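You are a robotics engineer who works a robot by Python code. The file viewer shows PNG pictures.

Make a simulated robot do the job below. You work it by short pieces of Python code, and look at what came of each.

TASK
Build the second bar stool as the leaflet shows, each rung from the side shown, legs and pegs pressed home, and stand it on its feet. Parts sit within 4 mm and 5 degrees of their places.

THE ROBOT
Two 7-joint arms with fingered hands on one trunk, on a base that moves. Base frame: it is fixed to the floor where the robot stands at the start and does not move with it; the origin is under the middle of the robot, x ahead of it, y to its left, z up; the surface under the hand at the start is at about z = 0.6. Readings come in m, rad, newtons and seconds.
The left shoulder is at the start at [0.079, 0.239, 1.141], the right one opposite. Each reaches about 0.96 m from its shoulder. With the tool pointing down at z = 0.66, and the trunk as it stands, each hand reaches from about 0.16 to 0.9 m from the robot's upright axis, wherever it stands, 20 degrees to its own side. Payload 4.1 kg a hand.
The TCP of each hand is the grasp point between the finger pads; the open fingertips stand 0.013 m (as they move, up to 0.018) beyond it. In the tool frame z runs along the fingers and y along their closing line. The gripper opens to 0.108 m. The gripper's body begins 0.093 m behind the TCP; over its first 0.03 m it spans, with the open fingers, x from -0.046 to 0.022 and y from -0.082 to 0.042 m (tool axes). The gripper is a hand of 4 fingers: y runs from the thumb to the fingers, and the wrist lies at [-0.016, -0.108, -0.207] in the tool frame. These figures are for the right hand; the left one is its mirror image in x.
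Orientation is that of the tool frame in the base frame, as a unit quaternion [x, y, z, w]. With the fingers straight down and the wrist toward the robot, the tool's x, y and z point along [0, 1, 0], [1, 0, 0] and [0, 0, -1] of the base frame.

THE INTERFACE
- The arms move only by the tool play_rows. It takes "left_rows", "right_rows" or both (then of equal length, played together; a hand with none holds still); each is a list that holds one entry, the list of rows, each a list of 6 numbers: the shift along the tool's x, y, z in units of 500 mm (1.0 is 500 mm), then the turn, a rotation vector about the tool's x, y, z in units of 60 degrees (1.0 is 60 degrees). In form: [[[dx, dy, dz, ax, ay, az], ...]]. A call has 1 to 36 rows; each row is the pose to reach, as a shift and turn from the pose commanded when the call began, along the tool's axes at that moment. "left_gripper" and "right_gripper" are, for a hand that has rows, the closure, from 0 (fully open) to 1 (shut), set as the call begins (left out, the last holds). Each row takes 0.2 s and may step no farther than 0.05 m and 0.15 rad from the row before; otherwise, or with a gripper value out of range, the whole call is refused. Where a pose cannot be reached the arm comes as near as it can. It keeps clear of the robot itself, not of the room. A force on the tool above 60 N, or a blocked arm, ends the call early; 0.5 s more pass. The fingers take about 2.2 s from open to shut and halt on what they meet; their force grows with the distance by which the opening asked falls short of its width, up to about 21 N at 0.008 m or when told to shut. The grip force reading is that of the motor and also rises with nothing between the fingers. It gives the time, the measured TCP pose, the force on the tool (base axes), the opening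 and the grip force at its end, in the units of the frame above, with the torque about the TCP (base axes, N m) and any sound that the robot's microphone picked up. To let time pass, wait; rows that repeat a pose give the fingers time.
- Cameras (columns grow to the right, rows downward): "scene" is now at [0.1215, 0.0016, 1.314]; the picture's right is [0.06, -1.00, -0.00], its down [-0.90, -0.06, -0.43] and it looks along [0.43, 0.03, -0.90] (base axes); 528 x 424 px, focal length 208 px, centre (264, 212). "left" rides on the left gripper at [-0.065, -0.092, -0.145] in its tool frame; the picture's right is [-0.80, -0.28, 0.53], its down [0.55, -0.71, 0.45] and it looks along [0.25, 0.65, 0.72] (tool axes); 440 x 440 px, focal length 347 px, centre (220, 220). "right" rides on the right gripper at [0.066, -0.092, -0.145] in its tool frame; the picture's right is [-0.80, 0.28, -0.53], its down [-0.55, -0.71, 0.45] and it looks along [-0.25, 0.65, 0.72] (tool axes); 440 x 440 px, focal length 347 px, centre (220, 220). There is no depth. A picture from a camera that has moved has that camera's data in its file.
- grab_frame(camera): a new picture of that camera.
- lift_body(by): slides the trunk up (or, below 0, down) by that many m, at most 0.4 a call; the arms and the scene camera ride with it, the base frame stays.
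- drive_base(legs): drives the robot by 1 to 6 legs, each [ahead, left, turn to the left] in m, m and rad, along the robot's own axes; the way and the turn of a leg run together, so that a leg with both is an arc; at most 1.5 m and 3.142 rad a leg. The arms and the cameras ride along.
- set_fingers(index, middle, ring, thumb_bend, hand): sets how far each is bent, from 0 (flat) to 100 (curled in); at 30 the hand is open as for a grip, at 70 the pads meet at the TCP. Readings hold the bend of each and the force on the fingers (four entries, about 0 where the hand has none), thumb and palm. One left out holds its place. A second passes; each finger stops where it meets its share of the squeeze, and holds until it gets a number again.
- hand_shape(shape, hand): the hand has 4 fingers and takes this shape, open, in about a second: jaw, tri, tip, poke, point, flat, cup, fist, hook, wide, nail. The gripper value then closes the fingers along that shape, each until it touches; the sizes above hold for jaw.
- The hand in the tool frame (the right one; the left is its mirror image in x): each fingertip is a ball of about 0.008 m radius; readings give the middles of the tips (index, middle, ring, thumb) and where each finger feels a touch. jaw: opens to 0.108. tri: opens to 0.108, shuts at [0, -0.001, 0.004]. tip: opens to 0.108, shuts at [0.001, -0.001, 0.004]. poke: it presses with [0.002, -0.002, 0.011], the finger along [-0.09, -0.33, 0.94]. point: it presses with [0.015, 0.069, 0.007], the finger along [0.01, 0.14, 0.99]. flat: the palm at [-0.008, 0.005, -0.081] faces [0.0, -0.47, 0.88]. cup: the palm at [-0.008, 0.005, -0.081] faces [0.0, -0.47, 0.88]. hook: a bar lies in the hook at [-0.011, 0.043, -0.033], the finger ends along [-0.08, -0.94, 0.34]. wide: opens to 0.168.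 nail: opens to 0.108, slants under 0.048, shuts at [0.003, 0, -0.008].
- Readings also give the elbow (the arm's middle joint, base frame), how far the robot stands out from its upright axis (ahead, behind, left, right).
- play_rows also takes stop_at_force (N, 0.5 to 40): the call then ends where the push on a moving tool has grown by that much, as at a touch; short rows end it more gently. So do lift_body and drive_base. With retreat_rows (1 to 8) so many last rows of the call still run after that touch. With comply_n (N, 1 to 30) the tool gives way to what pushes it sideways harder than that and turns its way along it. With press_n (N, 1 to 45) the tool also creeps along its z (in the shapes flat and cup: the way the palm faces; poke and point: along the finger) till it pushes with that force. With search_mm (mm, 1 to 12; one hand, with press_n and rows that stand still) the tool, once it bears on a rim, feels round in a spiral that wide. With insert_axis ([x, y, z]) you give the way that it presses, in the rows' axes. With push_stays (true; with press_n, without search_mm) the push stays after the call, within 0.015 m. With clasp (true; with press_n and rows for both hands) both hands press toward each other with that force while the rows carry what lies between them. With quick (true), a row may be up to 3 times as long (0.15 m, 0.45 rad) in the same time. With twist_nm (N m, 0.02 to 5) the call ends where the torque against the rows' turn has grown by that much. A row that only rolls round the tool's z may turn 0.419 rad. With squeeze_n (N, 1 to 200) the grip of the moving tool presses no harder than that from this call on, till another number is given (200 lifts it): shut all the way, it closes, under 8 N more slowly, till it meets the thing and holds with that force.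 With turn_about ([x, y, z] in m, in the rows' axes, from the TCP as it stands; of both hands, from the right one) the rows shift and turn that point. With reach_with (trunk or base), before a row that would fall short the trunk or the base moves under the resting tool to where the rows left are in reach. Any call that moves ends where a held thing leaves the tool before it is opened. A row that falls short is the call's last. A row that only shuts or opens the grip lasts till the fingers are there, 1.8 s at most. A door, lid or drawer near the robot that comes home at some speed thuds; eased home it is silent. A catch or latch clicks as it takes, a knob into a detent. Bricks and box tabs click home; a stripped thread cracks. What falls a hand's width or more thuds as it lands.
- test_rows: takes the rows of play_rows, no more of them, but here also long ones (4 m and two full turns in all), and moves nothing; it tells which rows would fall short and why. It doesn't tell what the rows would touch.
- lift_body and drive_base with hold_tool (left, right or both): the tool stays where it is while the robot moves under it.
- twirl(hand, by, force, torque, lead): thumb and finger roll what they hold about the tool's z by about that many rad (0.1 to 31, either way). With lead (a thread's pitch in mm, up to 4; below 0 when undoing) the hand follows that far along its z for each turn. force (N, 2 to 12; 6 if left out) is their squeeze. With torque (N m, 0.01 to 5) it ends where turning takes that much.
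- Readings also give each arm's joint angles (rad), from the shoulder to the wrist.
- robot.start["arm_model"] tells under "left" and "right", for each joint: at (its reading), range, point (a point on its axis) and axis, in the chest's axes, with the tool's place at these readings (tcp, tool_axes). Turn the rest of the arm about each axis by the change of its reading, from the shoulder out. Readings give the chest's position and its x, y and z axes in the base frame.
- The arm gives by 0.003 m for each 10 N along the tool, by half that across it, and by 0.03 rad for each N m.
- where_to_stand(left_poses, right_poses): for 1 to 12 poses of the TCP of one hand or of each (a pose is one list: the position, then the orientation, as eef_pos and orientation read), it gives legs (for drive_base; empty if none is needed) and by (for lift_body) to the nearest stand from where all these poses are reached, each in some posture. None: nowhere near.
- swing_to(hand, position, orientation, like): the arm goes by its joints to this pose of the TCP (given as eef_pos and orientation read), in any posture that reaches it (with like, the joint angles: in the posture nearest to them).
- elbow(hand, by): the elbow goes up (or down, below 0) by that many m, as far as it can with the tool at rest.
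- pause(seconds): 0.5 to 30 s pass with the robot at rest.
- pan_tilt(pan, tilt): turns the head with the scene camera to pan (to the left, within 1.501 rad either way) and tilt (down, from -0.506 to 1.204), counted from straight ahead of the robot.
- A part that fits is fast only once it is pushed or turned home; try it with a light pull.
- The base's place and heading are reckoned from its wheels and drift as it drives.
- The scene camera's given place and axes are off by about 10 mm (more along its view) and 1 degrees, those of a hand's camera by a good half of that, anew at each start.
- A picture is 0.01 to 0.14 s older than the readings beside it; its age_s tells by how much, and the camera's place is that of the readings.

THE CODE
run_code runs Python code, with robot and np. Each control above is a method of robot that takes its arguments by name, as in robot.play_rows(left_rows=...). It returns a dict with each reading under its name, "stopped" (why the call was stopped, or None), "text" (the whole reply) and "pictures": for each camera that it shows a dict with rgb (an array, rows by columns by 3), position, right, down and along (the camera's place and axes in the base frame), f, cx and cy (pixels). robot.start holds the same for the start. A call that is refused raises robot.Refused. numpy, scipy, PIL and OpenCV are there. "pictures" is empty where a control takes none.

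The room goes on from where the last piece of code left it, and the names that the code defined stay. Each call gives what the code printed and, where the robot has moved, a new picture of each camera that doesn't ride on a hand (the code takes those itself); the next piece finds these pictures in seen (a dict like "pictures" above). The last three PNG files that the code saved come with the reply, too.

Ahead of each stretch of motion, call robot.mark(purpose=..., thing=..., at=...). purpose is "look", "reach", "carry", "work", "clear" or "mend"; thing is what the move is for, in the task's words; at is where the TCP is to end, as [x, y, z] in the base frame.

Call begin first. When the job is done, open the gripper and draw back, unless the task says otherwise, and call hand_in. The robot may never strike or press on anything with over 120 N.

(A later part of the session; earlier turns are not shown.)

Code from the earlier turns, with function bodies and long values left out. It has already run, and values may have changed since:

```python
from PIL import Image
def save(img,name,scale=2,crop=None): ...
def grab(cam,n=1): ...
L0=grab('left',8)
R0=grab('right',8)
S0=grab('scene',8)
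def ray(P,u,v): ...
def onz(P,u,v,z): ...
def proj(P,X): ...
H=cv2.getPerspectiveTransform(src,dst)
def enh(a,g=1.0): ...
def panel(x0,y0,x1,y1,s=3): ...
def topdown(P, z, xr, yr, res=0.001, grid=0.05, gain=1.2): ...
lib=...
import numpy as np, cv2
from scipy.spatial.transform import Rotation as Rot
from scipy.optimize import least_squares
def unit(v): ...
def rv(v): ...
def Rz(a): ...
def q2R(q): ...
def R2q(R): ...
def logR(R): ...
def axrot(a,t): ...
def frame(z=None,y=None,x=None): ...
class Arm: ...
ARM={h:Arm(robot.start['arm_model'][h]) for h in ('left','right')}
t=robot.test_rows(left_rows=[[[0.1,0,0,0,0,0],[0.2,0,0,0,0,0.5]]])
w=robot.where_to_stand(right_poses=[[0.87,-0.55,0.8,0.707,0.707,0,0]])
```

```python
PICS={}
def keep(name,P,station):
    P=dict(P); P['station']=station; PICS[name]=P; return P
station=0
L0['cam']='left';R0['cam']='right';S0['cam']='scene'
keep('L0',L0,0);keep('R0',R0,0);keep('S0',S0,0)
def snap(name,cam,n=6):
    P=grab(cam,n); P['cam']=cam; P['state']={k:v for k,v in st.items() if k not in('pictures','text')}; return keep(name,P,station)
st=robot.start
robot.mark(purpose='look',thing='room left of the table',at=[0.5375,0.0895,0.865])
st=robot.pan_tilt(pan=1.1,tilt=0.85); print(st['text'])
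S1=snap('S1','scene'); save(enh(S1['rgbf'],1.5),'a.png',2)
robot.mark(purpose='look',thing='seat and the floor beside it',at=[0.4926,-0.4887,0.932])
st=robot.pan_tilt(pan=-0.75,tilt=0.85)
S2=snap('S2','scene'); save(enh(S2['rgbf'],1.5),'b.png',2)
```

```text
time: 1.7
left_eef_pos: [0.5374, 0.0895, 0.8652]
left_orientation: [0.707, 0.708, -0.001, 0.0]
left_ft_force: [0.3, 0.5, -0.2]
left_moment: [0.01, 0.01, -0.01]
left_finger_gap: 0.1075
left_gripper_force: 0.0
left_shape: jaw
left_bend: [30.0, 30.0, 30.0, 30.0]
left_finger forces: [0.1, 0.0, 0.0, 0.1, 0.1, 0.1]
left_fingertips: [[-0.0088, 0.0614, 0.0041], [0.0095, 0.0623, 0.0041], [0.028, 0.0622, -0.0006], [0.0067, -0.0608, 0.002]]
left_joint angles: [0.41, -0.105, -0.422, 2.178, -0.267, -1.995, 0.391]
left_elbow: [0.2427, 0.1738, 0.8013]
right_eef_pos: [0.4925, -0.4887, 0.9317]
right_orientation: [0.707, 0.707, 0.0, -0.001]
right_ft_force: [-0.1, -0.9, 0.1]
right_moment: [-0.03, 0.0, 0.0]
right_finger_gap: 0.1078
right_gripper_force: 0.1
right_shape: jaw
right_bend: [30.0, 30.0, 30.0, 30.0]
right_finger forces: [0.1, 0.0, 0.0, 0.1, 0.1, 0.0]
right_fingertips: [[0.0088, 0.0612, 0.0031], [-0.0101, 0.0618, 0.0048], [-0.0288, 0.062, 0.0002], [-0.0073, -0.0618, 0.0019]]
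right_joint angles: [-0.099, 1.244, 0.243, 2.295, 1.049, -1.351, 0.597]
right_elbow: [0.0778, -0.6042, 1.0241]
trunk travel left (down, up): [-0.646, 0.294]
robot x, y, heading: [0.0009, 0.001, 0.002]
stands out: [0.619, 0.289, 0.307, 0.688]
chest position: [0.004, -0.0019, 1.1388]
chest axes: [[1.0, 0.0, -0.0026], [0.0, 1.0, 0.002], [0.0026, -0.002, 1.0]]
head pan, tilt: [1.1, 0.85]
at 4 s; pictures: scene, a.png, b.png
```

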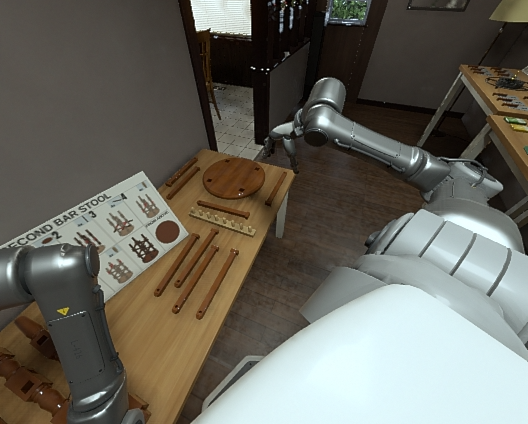

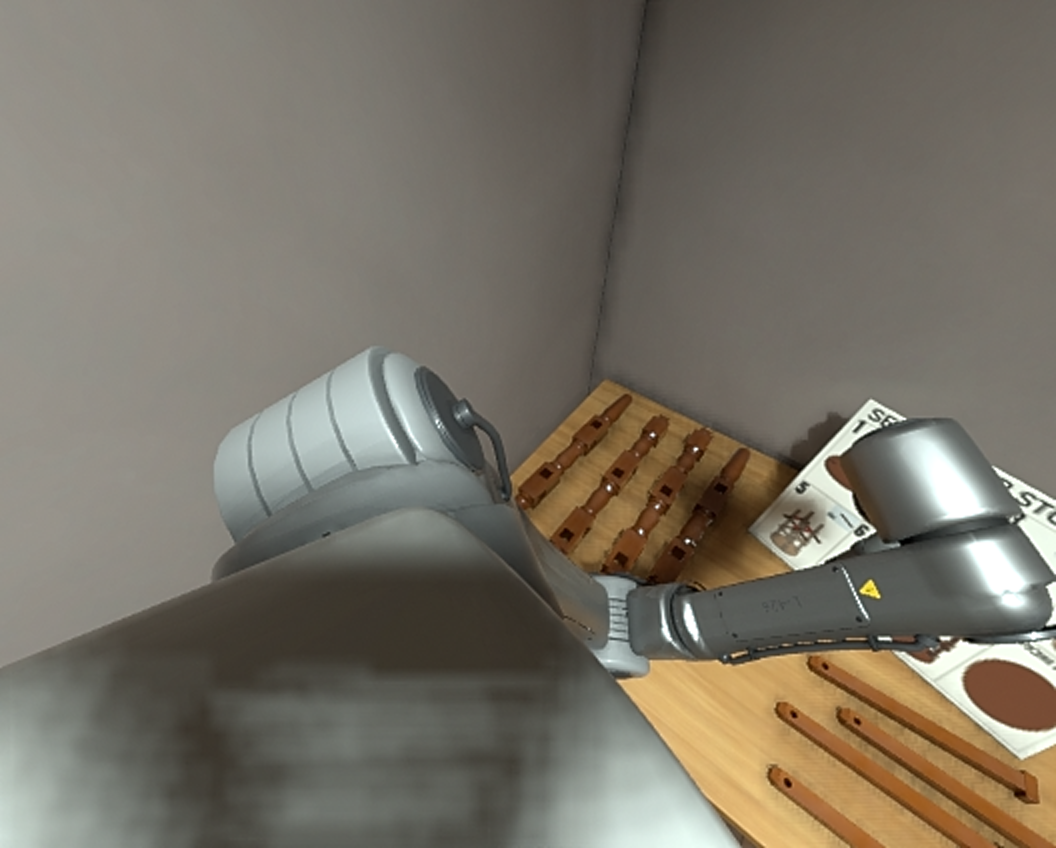

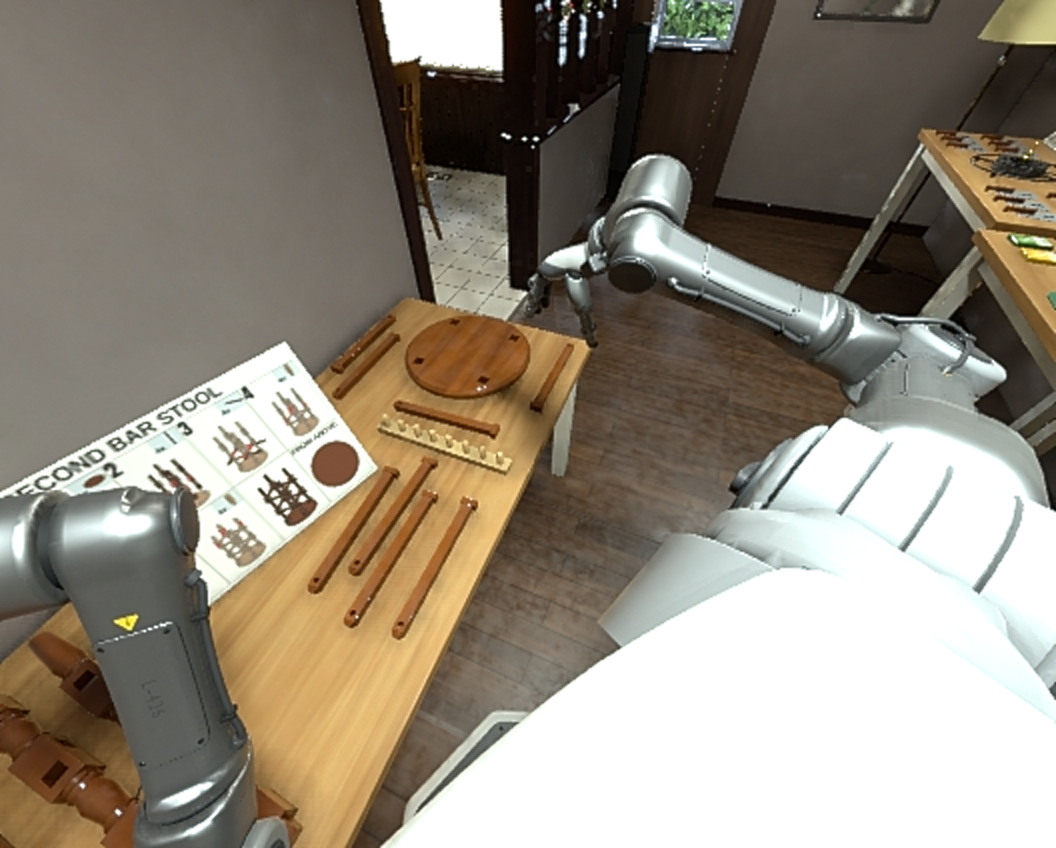

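```python
TH=np.radians(24.3); RT=Rz(TH)
def T2B(p): return np.asarray(p,float)@RT.T
def B2T(p): return np.asarray(p,float)@RT
def topT(P,z,ur,vr,res=0.001,grid=0.05,gain=1.2):
    Q=dict(P)
    for k in ('position','right','down','along'): Q[k]=B2T(P[k])
    return topdown(Q,z,ur,vr,res,grid,gain)
for nm,(u,v,z) in dict(farleg=(418,146.5,0),t1=(487.5,116.5,0.75),t2=(460,65,0.75),myleg=(279,238,0),door=(218,152,0),post=(260,145,0),wallb=(460,116,0)).items():
    print(nm,B2T(onz(S2,u,v,z)).round(2))
Image.fromarray(topT(S1,0.62,(0.25,0.95),(-0.2,0.5),0.0007,0.1,1.6)).save('a.png')
Image.fromarray(topT(S2,0.62,(0.2,0.95),(-1.15,0.3),0.001,0.1,1.3)).save('b.png')
Image.fromarray(topT(S0,0.62,(0.2,0.95),(-1.15,0.5),0.001,0.1,1.3)).save('c.png')
for P in (S1,S2): print({k:v for k,v in P.items() if k in('position','right','down','along')})
```

```text
farleg [-0.75 -2.83  0.  ]
t1 [-0.71 -1.85  0.75]
t2 [-0.76 -3.09  0.75]
myleg [ 0.32 -0.98  0.  ]
door [ 1.36 -1.82  0.  ]
post [ 0.98 -2.14  0.  ]
wallb [-1.36 -3.95  0.  ]
{'position': array([0.0935, 0.0759, 1.3356]), 'right': array([ 0.8911, -0.4539, -0.0032]), 'down': array([-0.3427, -0.6682, -0.6603]), 'along': array([ 0.2976,  0.5895, -0.751 ])}
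{'position': array([ 0.1179, -0.0629,  1.3353]), 'right': array([-6.829e-01, -7.305e-01,  3.000e-04]), 'down': array([-0.5505,  0.5144, -0.6575]), 'along': array([ 0.4802, -0.4491, -0.7534])}
at 4 s; pictures: a.png, b.png, c.png
```

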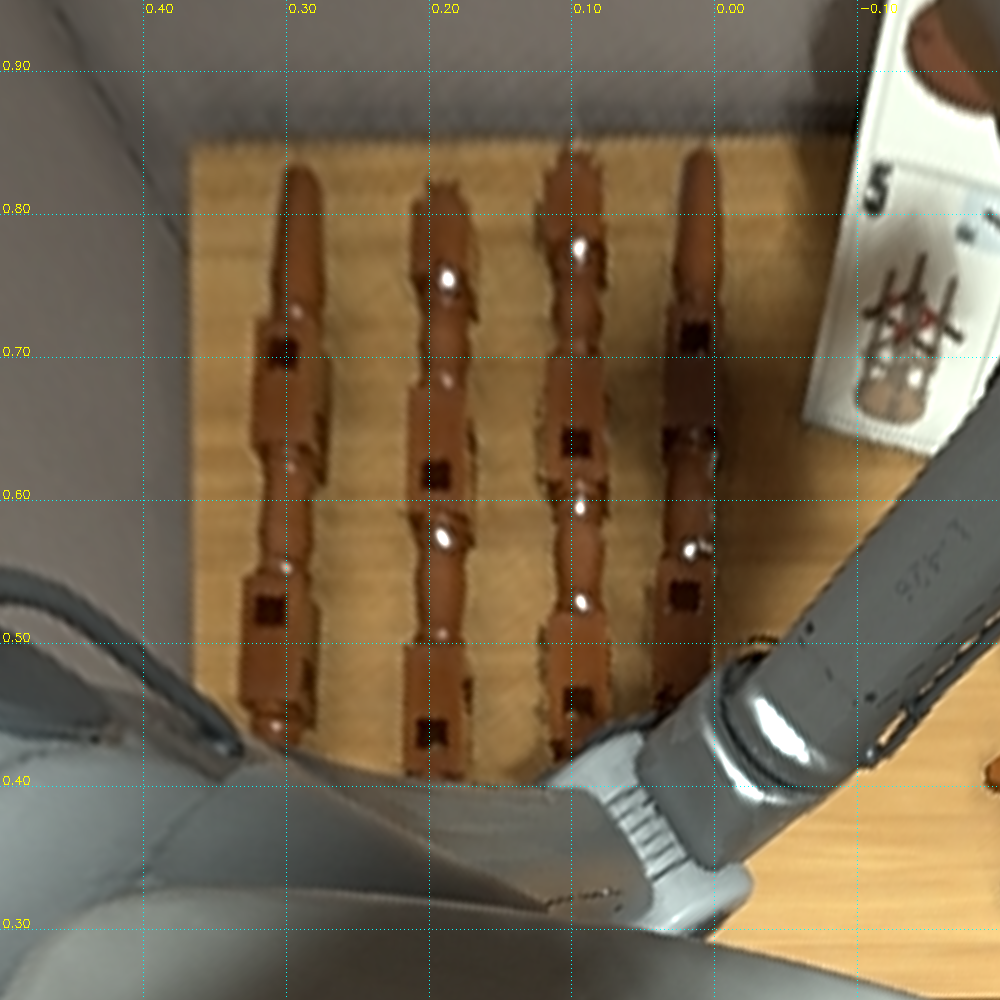

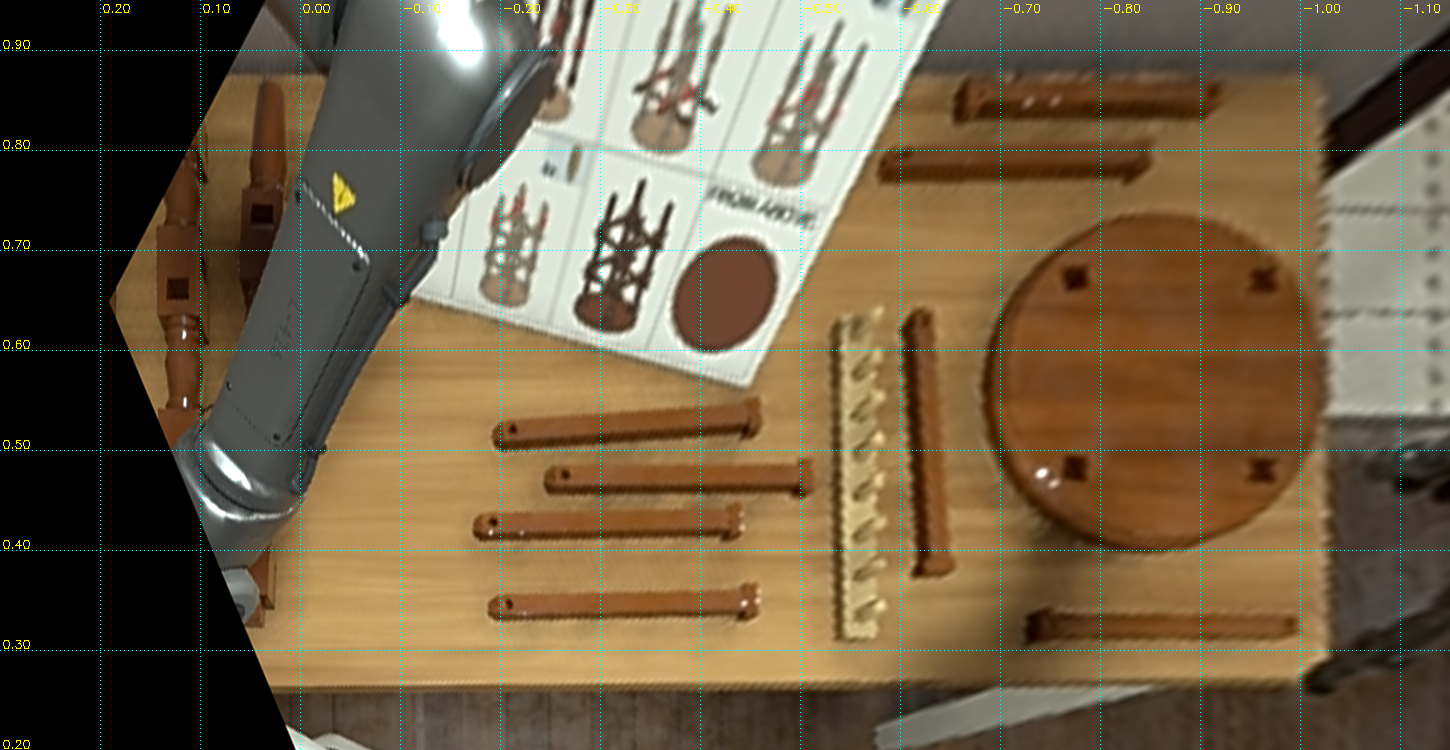

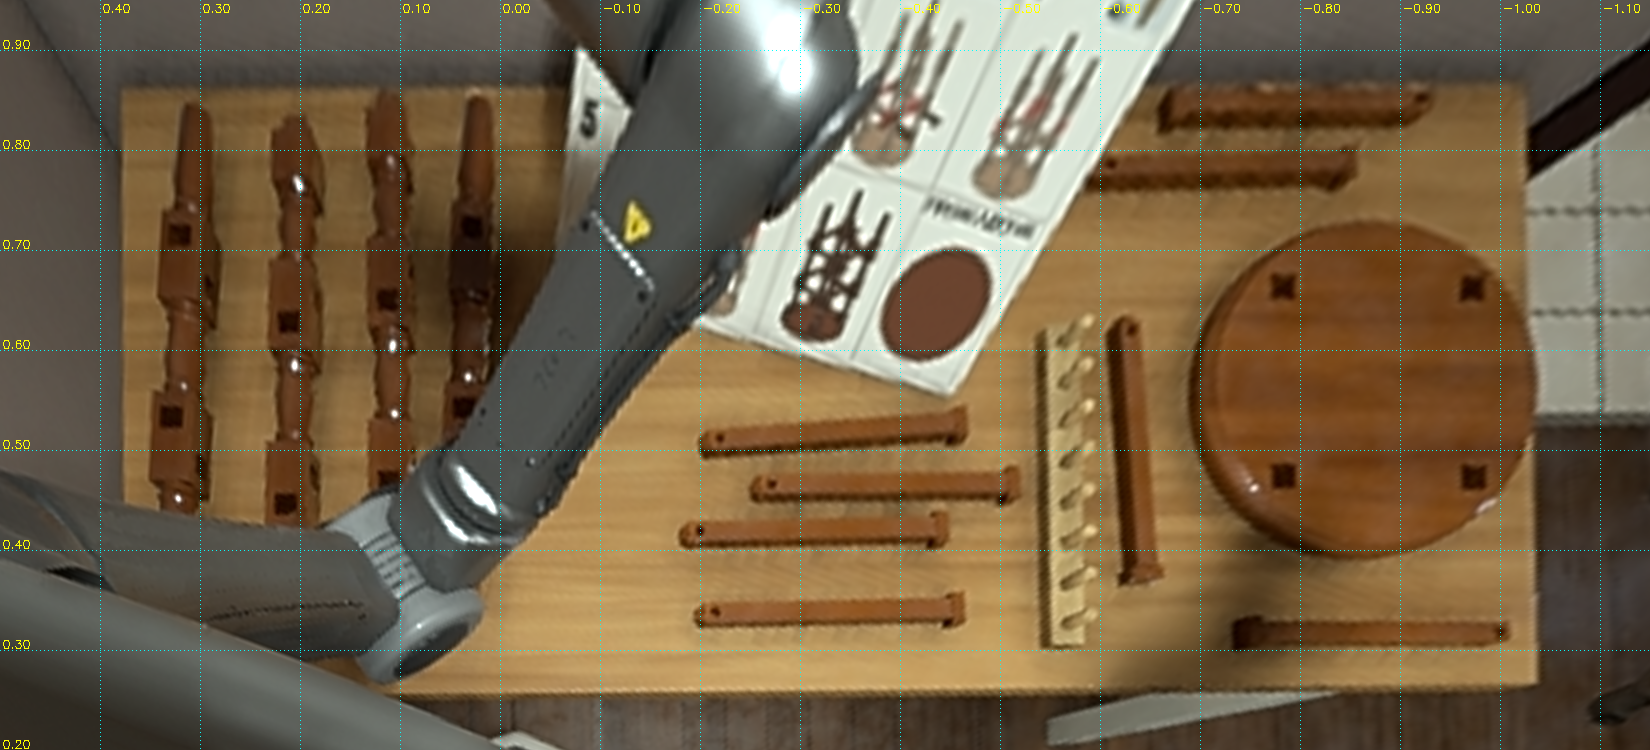

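```python
def crop(P,x0,y0,x1,y1,s,gain=1.3,ticks=10,pts=None,lines=None,gamma=1.0):
    # pixel coords: continuous, pixel i covers [i,i+1]
    src=P['rgbf'].astype(np.float32)
    M=np.array([[s,0,-s*x0+0.5*s-0.5],[0,s,-s*y0+0.5*s-0.5]])
    im=cv2.warpAffine(src,M,(int((x1-x0)*s),int((y1-y0)*s)),flags=cv2.INTER_CUBIC)
    im=255*np.clip(im*gain/255,0,1)**gamma
    im=np.ascontiguousarray(im.astype(np.uint8))
    if ticks:
        for x in range(int(np.ceil(x0/ticks)*ticks),int(x1),ticks):
            c=int((x-x0)*s); cv2.line(im,(c,0),(c,6),(0,255,255),1); cv2.putText(im,str(x),(c+2,16),0,0.35,(255,255,0),1)
        for y in range(int(np.ceil(y0/ticks)*ticks),int(y1),ticks):
            c=int((y-y0)*s); cv2.line(im,(0,c),(6,c),(0,255,255),1); cv2.putText(im,str(y),(8,c+4),0,0.35,(255,255,0),1)
    if pts is not None:
        for item in pts:
            arr,col=item[:2]; r=item[2] if len(item)>2 else 1
            for u,v in np.atleast_2d(arr):
                if np.isfinite(u) and abs(u)<5000 and abs(v)<5000:
                    cv2.circle(im,(int(round(((u-x0)*s-0.5)*16)),int(round(((v-y0)*s-0.5)*16))),int(r*16),col,-1 if r<=2 else 1,cv2.LINE_AA,4)
    if lines is not None:
        for arr,col in lines:
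            a=np.clip((np.asarray(arr)-[x0,y0])*s-0.5,-20000,20000)
            cv2.polylines(im,[np.round(a*16).astype(np.int32)],False,col,1,cv2.LINE_AA,4)
    return im
def out(im,name): Image.fromarray(im).save(name)
out(crop(S0,250,80,490,240,6),'a.png')
out(crop(S2,140,140,305,325,7),'b.png')
out(crop(R0,0,40,300,380,4),'c.png')
```

```text
at 4 s; pictures: a.png, b.png, c.png
```

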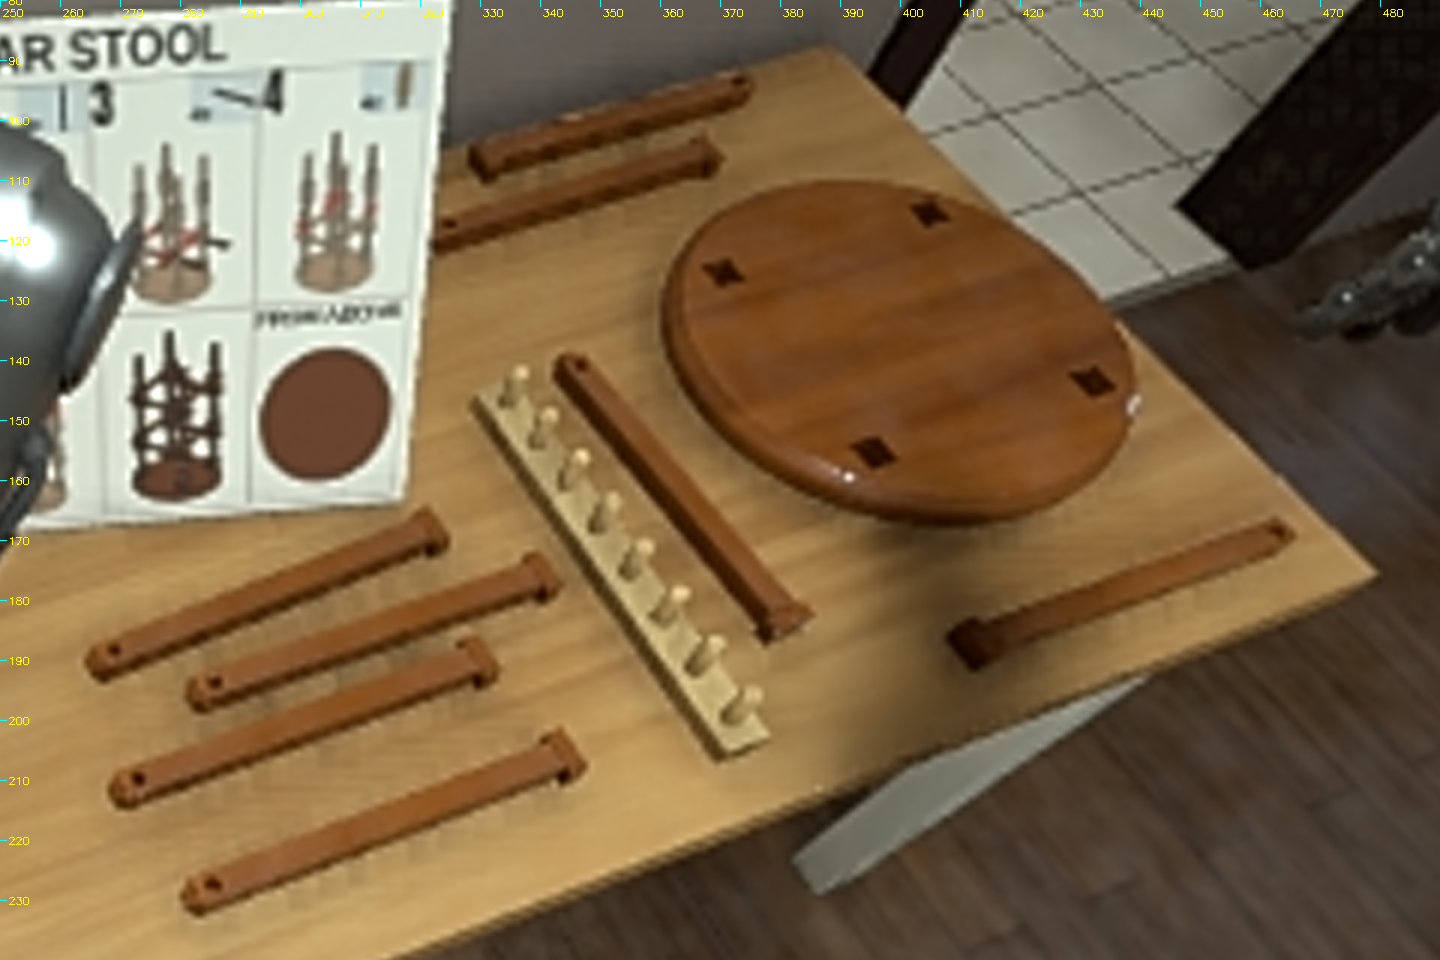

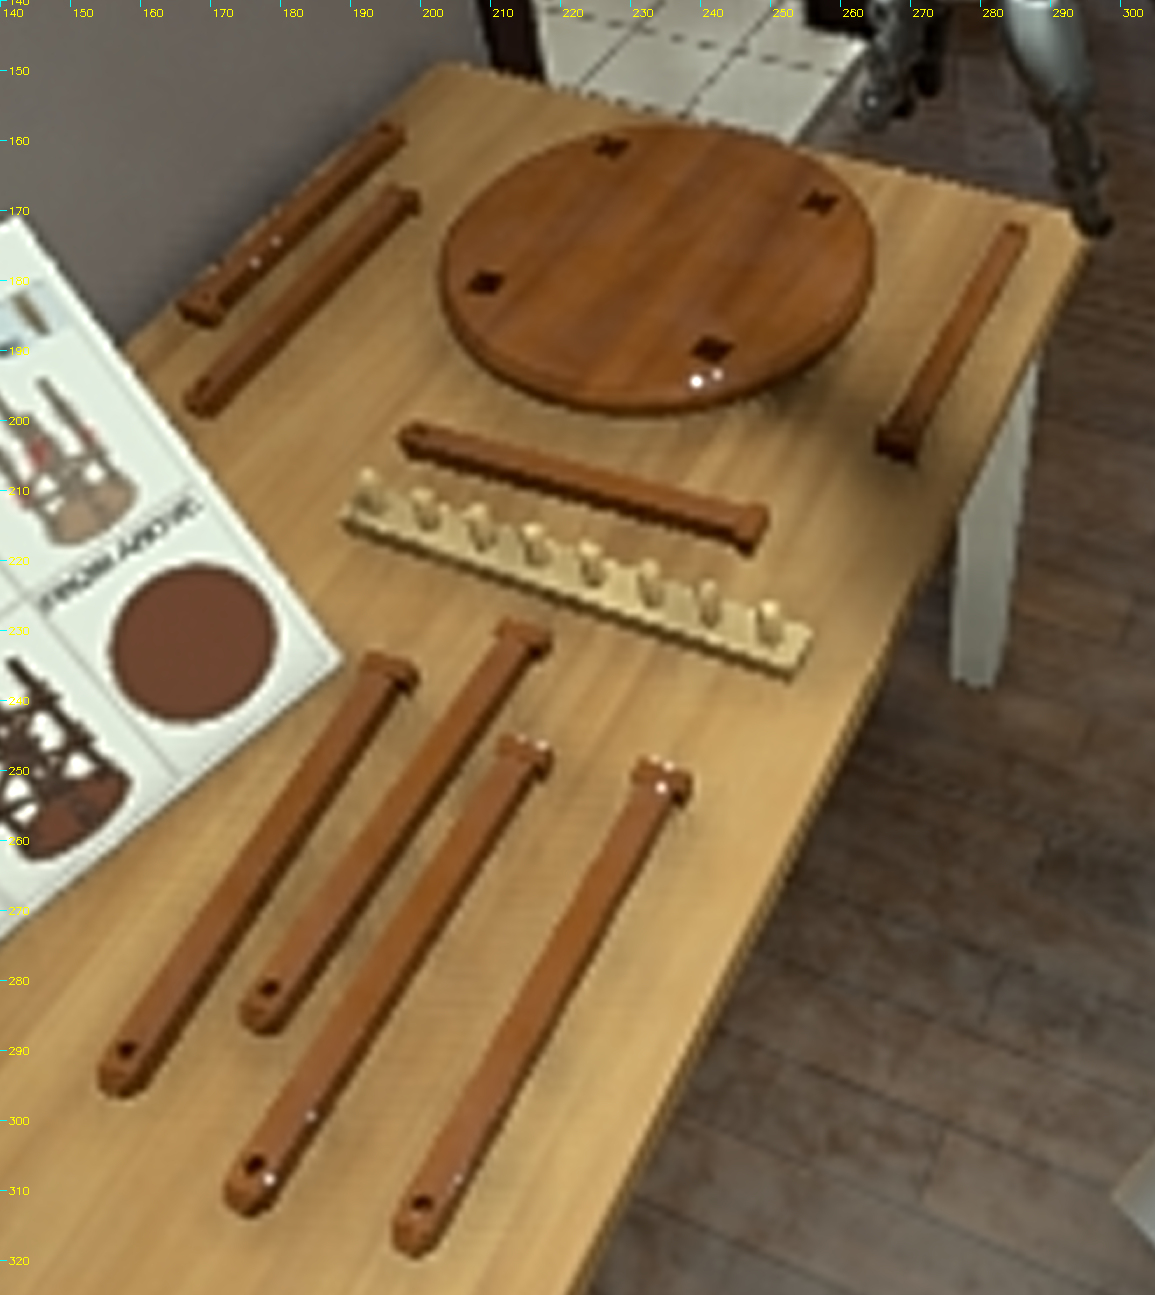

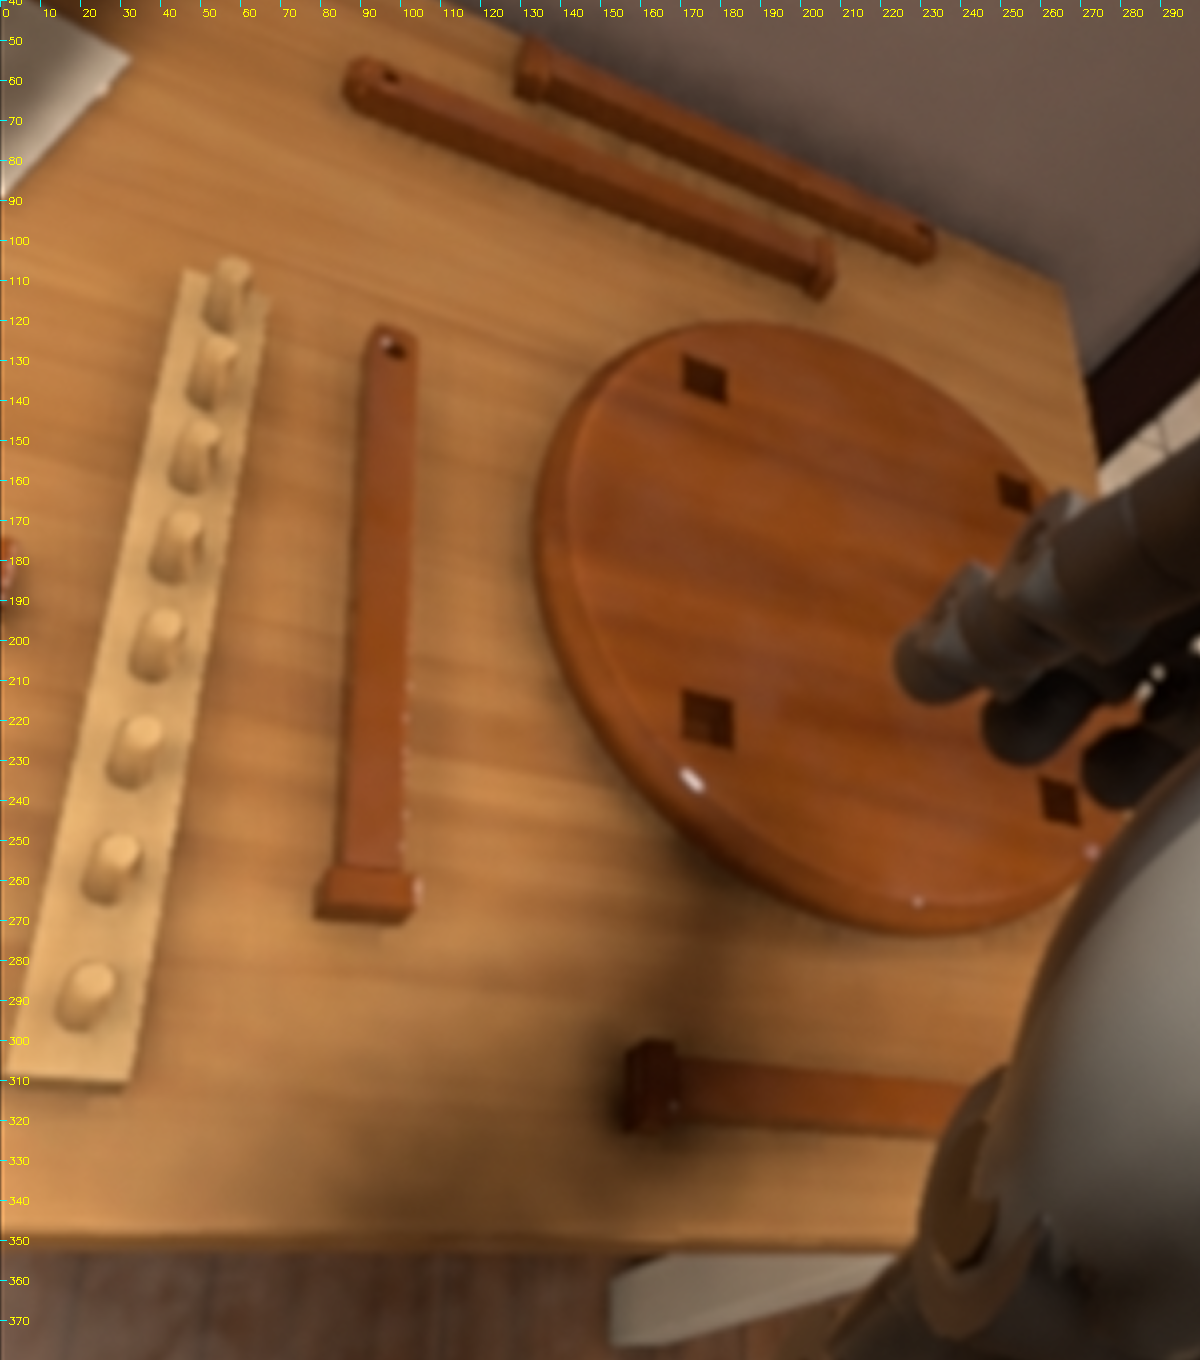

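```python
out(crop(S0,95,70,335,260,6,1.5),'a.png')
out(crop(S1,245,180,528,424,5,1.6),'b.png')
out(crop(L0,0,0,440,440,3,1.3,20),'c.png')
```

```text
at 4 s; pictures: a.png, b.png, c.png
```

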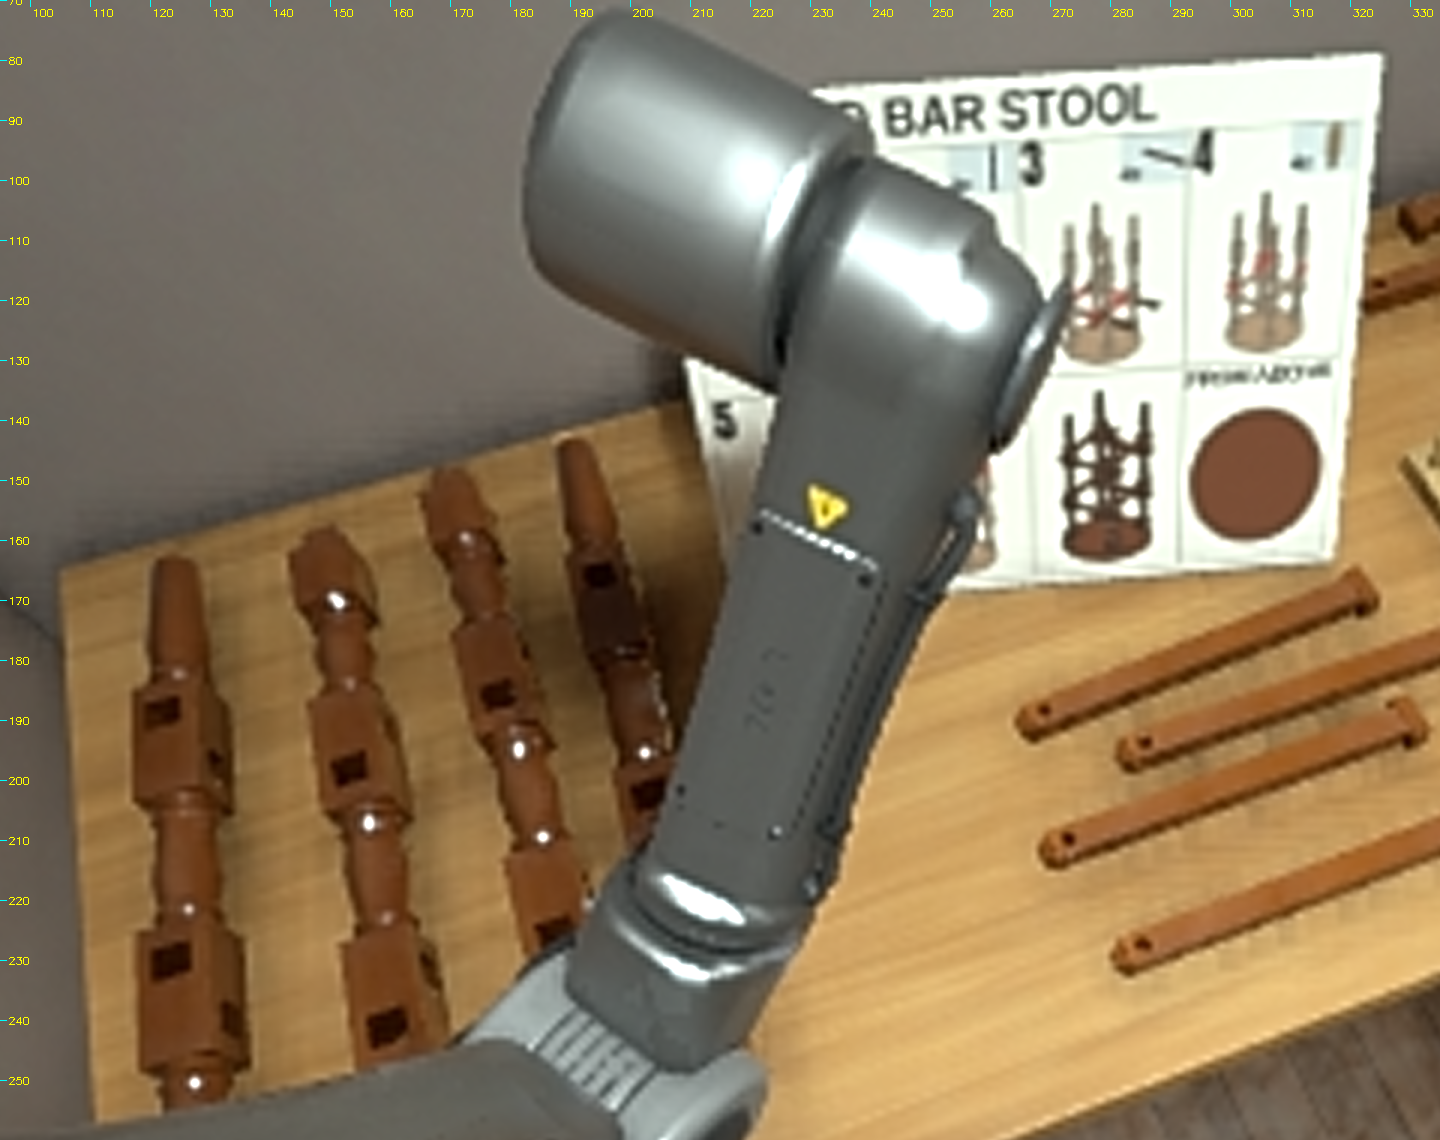

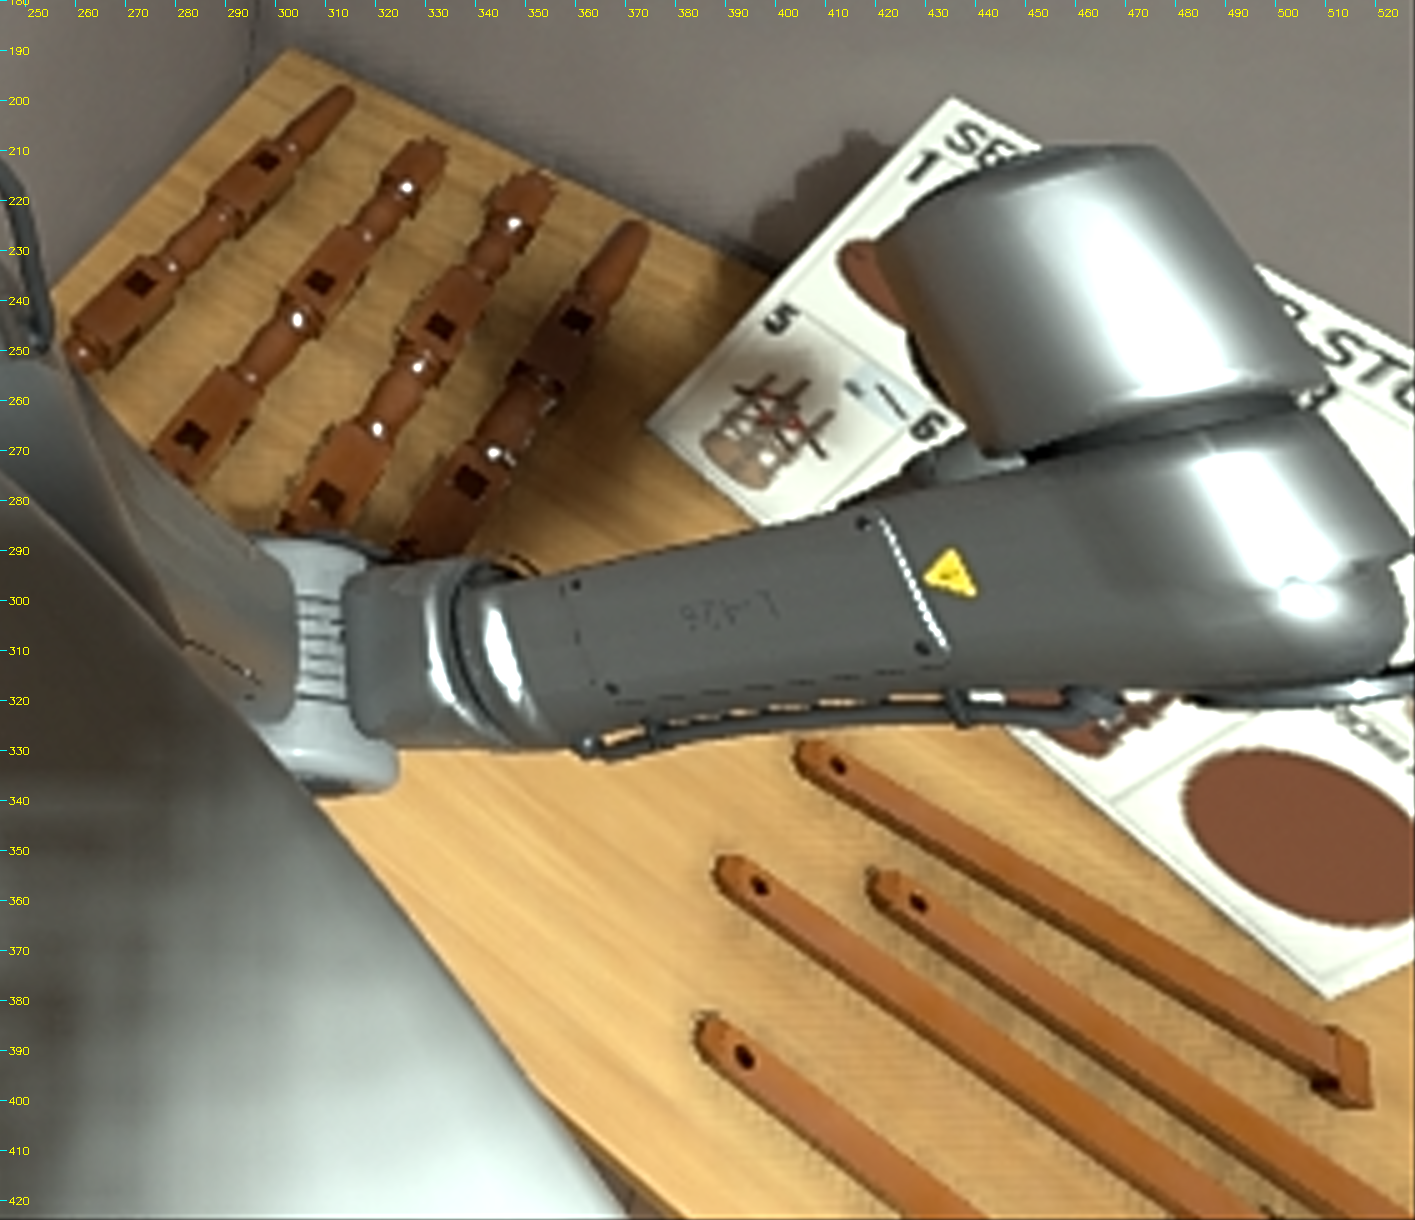

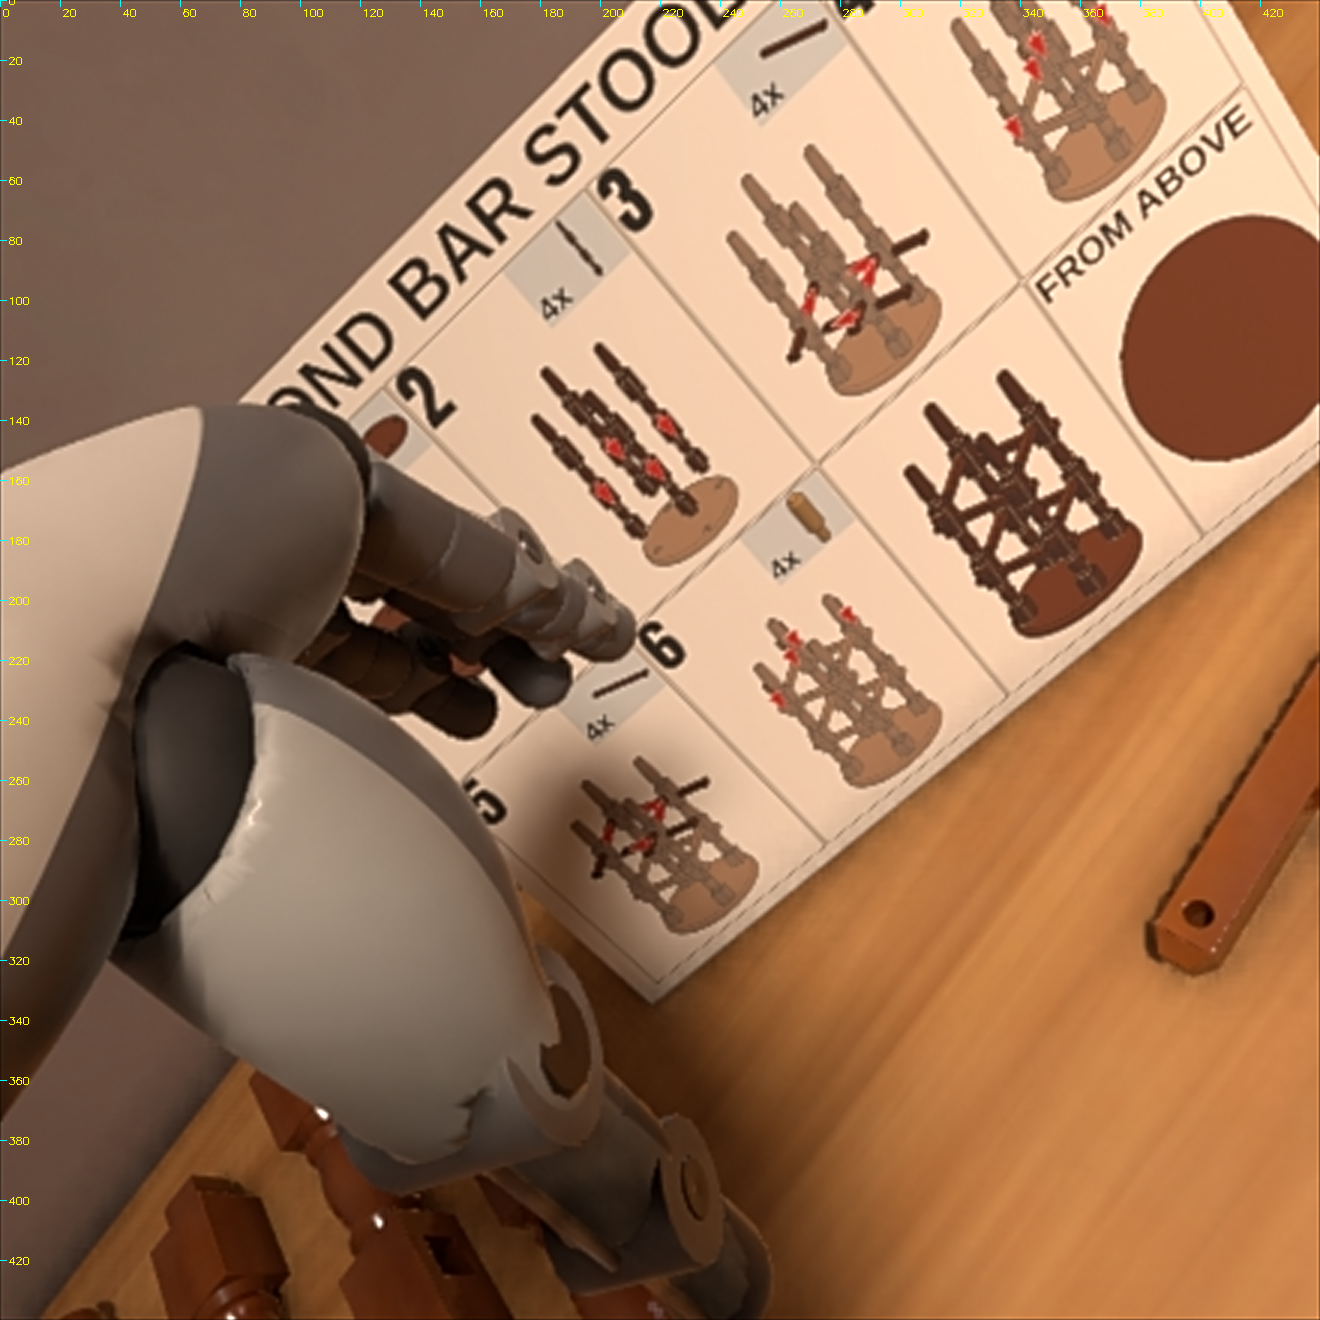

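```python
def centroid(P,u,v,r=3.0,it=4):
    g=P['rgbf'][...,0]
    for _ in range(it):
        x0,y0=int(u-r-2),int(v-r-2); x1,y1=int(u+r+3),int(v+r+3)
        x0=max(x0,0);y0=max(y0,0)
        a=g[y0:y1,x0:x1]; Y,X=np.mgrid[y0:y0+a.shape[0],x0:x0+a.shape[1]]+0.5
        d=np.hypot(X-u,Y-v); ring=a[(d>r-0.3)&(d<r+1.2)]
        bg=np.median(ring); lo=a[d<r].min()
        w=np.clip(bg-a-0.25*(bg-lo),0,None)*np.clip(r+0.5-d,0,1)
        u,v=(w*X).sum()/w.sum(),(w*Y).sum()/w.sum()
    return u,v
OBS=[]
def addobs(pic,x0,y0,s,d,r=None,sig=0.3):
    for k,(a,b) in d.items():
        u,v=x0+a/s,y0+b/s
        if r: 
            u2,v2=centroid(PICS[pic],u,v,r)
            if np.hypot(u2-u,v2-v)<0.9: u,v=u2,v2
        OBS.append((pic,k,u,v,sig))
addobs('S0',250,80,6,dict(mBL=(724,273),mBR=(929,213),mFL=(874,453),mFR=(1093,382)),4)
addobs('S0',250,80,6,dict(r1=(113,650),r2=(214,682),r3=(138,779),r4=(213,884),r5=(579,365),r6=(1278,530),r7=(449,225),r8=(737,82)),1.8,0.4)
addobs('S0',250,80,6,dict(tFR=(1380,572),tBR=(826,45),pBR=(402,499)),None,0.6)
addobs('S0',95,70,6,dict(h1a=(162,711),h1b=(170,961),h2b=(349,769),h2a=(387,1026),h3b=(497,694),h4a=(599,575)),4)
addobs('S0',95,70,6,dict(tBL=(59,568),pTR=(1383,54),p34=(1186,367),p5=(725,420),p3=(1032,163)),None,0.6)
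addobs('S2',140,140,7,dict(mBL=(486,283),mBR=(611,148),mFL=(712,349),mFR=(820,202)),3.3)
addobs('S2',140,140,7,dict(r1=(127,1049),r2=(270,988),r3=(255,1164),r4=(422,1203),r7=(203,388)),2.0,0.4)
addobs('S2',140,140,7,dict(tBR=(446,62),pBR=(343,659),pTR=(18,215),p34b=(178,777)),None,0.6)
addobs('S1',245,180,5,dict(h1a=(266,160),h1b=(141,283),h2b=(319,281),h2a=(192,436),h3b=(440,325),h3a=(327,498),h4a=(576,319),h4b=(470,482)),4)
addobs('S1',245,180,5,dict(r1=(838,766),r2=(918,902),r3=(760,886),r4=(744,1056)),2.4,0.4)
addobs('S1',245,180,5,dict(tBL=(288,48),pBR=(1332,997),pBL=(646,427),p5=(782,320),p6=(927,428),p34b=(1112,803)),None,0.6)
addobs('R0',0,40,4,dict(mBL=(704,379),mBR=(1015,493),mFL=(707,719),mFR=(1059,802),r5=(396,350),r7=(390,77),r8=(922,229)),None,0.4)
addobs('R0',0,40,4,dict(tBR=(1063,285)),None,0.8)
addobs('L0',0,0,3,dict(r1=(1198,913),pBL=(653,1003),p34=(1023,283),p34b=(1202,536),p6=(661,645),p3=(626,199),h3b=(450,1254)),None,0.6)
FOBS=[('L0',0,606/3,630/3),('L0',1,535/3,672/3),('L0',2,460/3,703/3),('R0',0,935/4,40+662/4),('R0',1,1023/4,40+722/4),('R0',2,1122/4,40+766/4)]
for n in ('L0','R0','S0'): PICS[n]['state']={k:v for k,v in robot.start.items() if k not in('pictures','text')}
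CAL={c:np.zeros(6) for c in ('scene','left','right')}
DRIFT={0:np.zeros(3)}
def camR(P): 
    U,_,V=np.linalg.svd(np.stack([P['right'],P['down'],P['along']],1)); return U@V
def truecam(P,cal=None,drift=None):
    c=CAL[P['cam']] if cal is None else cal
    d=DRIFT[P['station']] if drift is None else drift
    R=camR(P); p=P['position']+R@c[:3]; R=R@rv(c[3:6])
    D=Rz(d[2]); p=D@p+[d[0],d[1],0]; R=D@R
    Q=dict(P); Q.update(position=p,right=R[:,0],down=R[:,1],along=R[:,2]); return Q
def tool(s,h): return np.array(s[h+'_eef_pos']),q2R(s[h+'_orientation'])
names=sorted({o[1] for o in OBS})
zg={'m':'seat','r':'rung','h':'leg','t':'tab'}
def unpack(x):
    cal={c:x[6*i:6*i+6] for i,c in enumerate(('scene','left','right'))}
    Z=dict(zip(('tab','rung','leg','seat'),x[18:22])); pts={}
    for i,n in enumerate(names): pts[n]=x[22+3*i:25+3*i]
    return cal,Z,pts
x0=np.r_[np.zeros(18),0.6,0.62,0.64,0.63]
for n in names:
    o=[o for o in OBS if o[1]==n][0]; x0=np.r_[x0,onz(PICS[o[0]],o[2],o[3],0.62)]
def res(x):
    cal,Z,pts=unpack(x); C={k:truecam(P,cal[P['cam']]) for k,P in PICS.items()}; r=[]
    for pic,n,u,v,s in OBS: r+=list((proj(C[pic],pts[n])[0]-[u,v])/s)
    for pic,i,u,v in FOBS:
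        h=PICS[pic]['cam']; s=PICS[pic]['state']; p,R=tool(s,h)
        r+=list((proj(C[pic],p+R@np.array(s[h+'_fingertips'][i]))[0]-[u,v])/2.5)
    for n in names:
        if n[0] in zg: r.append((pts[n][2]-Z[zg[n[0]]])/0.0003)
    r+=[(pts['pBL'][2]-pts['pBR'][2])/0.001,(Z['rung']-Z['tab']-0.02)/0.002,(Z['leg']-Z['tab']-0.042)/0.003]
    r+=list(cal['scene']/np.r_[.007,.007,.012,.015,.015,.015])
    for c in ('left','right'): r+=list(cal[c]/np.r_[.004,.004,.006,.008,.008,.008])
    return np.array(r)
sol=least_squares(res,x0,loss='soft_l1',x_scale=0.01)
cal,Z,pts=unpack(sol.x); np.set_printoptions(precision=4,suppress=True,linewidth=150)
print(cal,Z); print('rms',np.sqrt(np.mean(sol.fun**2)))
cov=np.linalg.inv(sol.jac.T@sol.jac); print(np.sqrt(np.diag(cov))[:22])
for n in names: print(n,B2T(pts[n]))
for i,o in enumerate(OBS):
    e=sol.fun[2*i:2*i+2]*o[4]
    if np.hypot(*e)>0.7: print(o[:2],e)
print(sol.fun[2*len(OBS):2*len(OBS)+12]*2.5)
```

```text
{'scene': array([ 0.0033, -0.0004,  0.0141,  0.0065,  0.0051,  0.0004]), 'left': array([ 0.0069, -0.0092, -0.0151, -0.0172, -0.0166, -0.0203]), 'right': array([ 0.0011, -0.0022, -0.001 , -0.011 ,  0.0058, -0.0019])} {'tab': np.float64(0.5929289727136976), 'rung': np.float64(0.6150303663385952), 'leg': np.float64(0.607945844037261), 'seat': np.float64(0.6326665779479981)}
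rms 1.587227650100196
[0.0015 0.0028 0.0021 0.0032 0.0021 0.0021 0.0036 0.0031 0.0054 0.011  0.0115 0.0085 0.0016 0.0017 0.0048 0.0053 0.0054 0.0036 0.008  0.0072 0.0101
 0.0069]
h1a [0.7244 0.3079 0.608 ]
h1b [0.5416 0.3172 0.608 ]
h2a [0.4548 0.2032 0.608 ]
h2b [0.6368 0.1997 0.608 ]
h3a [0.4754 0.0976 0.6079]
h3b [0.6609 0.0993 0.6079]
h4a [0.7317 0.0165 0.6079]
h4b [0.5507 0.0232 0.6079]
mBL [ 0.6542 -0.7748  0.6327]
mBR [ 0.6534 -0.9601  0.6327]
mFL [ 0.4699 -0.774   0.6327]
mFR [ 0.4687 -0.9591  0.6327]
p3 [ 0.724  -0.2915  0.8436]
p34 [ 0.6956 -0.4     0.6921]
p34b [ 0.6065 -0.3654  0.602 ]
p5 [ 0.7445 -0.0951  0.702 ]
p6 [ 0.6941 -0.1837  0.7267]
pBL [ 0.6641 -0.0584  0.6183]
pBR [ 0.561  -0.4589  0.6182]
pTR [ 0.7268 -0.5171  0.854 ]
r1 [ 0.515  -0.2279  0.6151]
r2 [ 0.4719 -0.2801  0.615 ]
r3 [ 0.425  -0.2085  0.615 ]
r4 [ 0.344  -0.2238  0.615 ]
r5 [ 0.6253 -0.6392  0.6151]
r6 [ 0.324  -1.0089  0.615 ]
r7 [ 0.79   -0.6205  0.615 ]
r8 [ 0.8585 -0.9331  0.615 ]
tBL [0.8876 0.3776 0.5929]
tBR [ 0.8979 -1.0674  0.5929]
tFR [ 0.2781 -1.0804  0.5929]
('S0', 'p34') [ 0.0364 -0.8306]
('S0', 'p3') [-1.5219  0.0394]
('S2', 'tBR') [-0.9093 -0.2294]
('S2', 'pBR') [-0.9304  0.32  ]
('L0', 'r1') [-0.5116 -0.6578]
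('L0', 'h3b') [-0.1232 10.9859]
[-1.1592  0.4483  1.3708 -0.264   1.7214  0.5342 -0.1846 -2.4596 -0.7846 -0.6895  0.5544  0.5541]
at 4 s; pictures: none, as the robot has not moved
```

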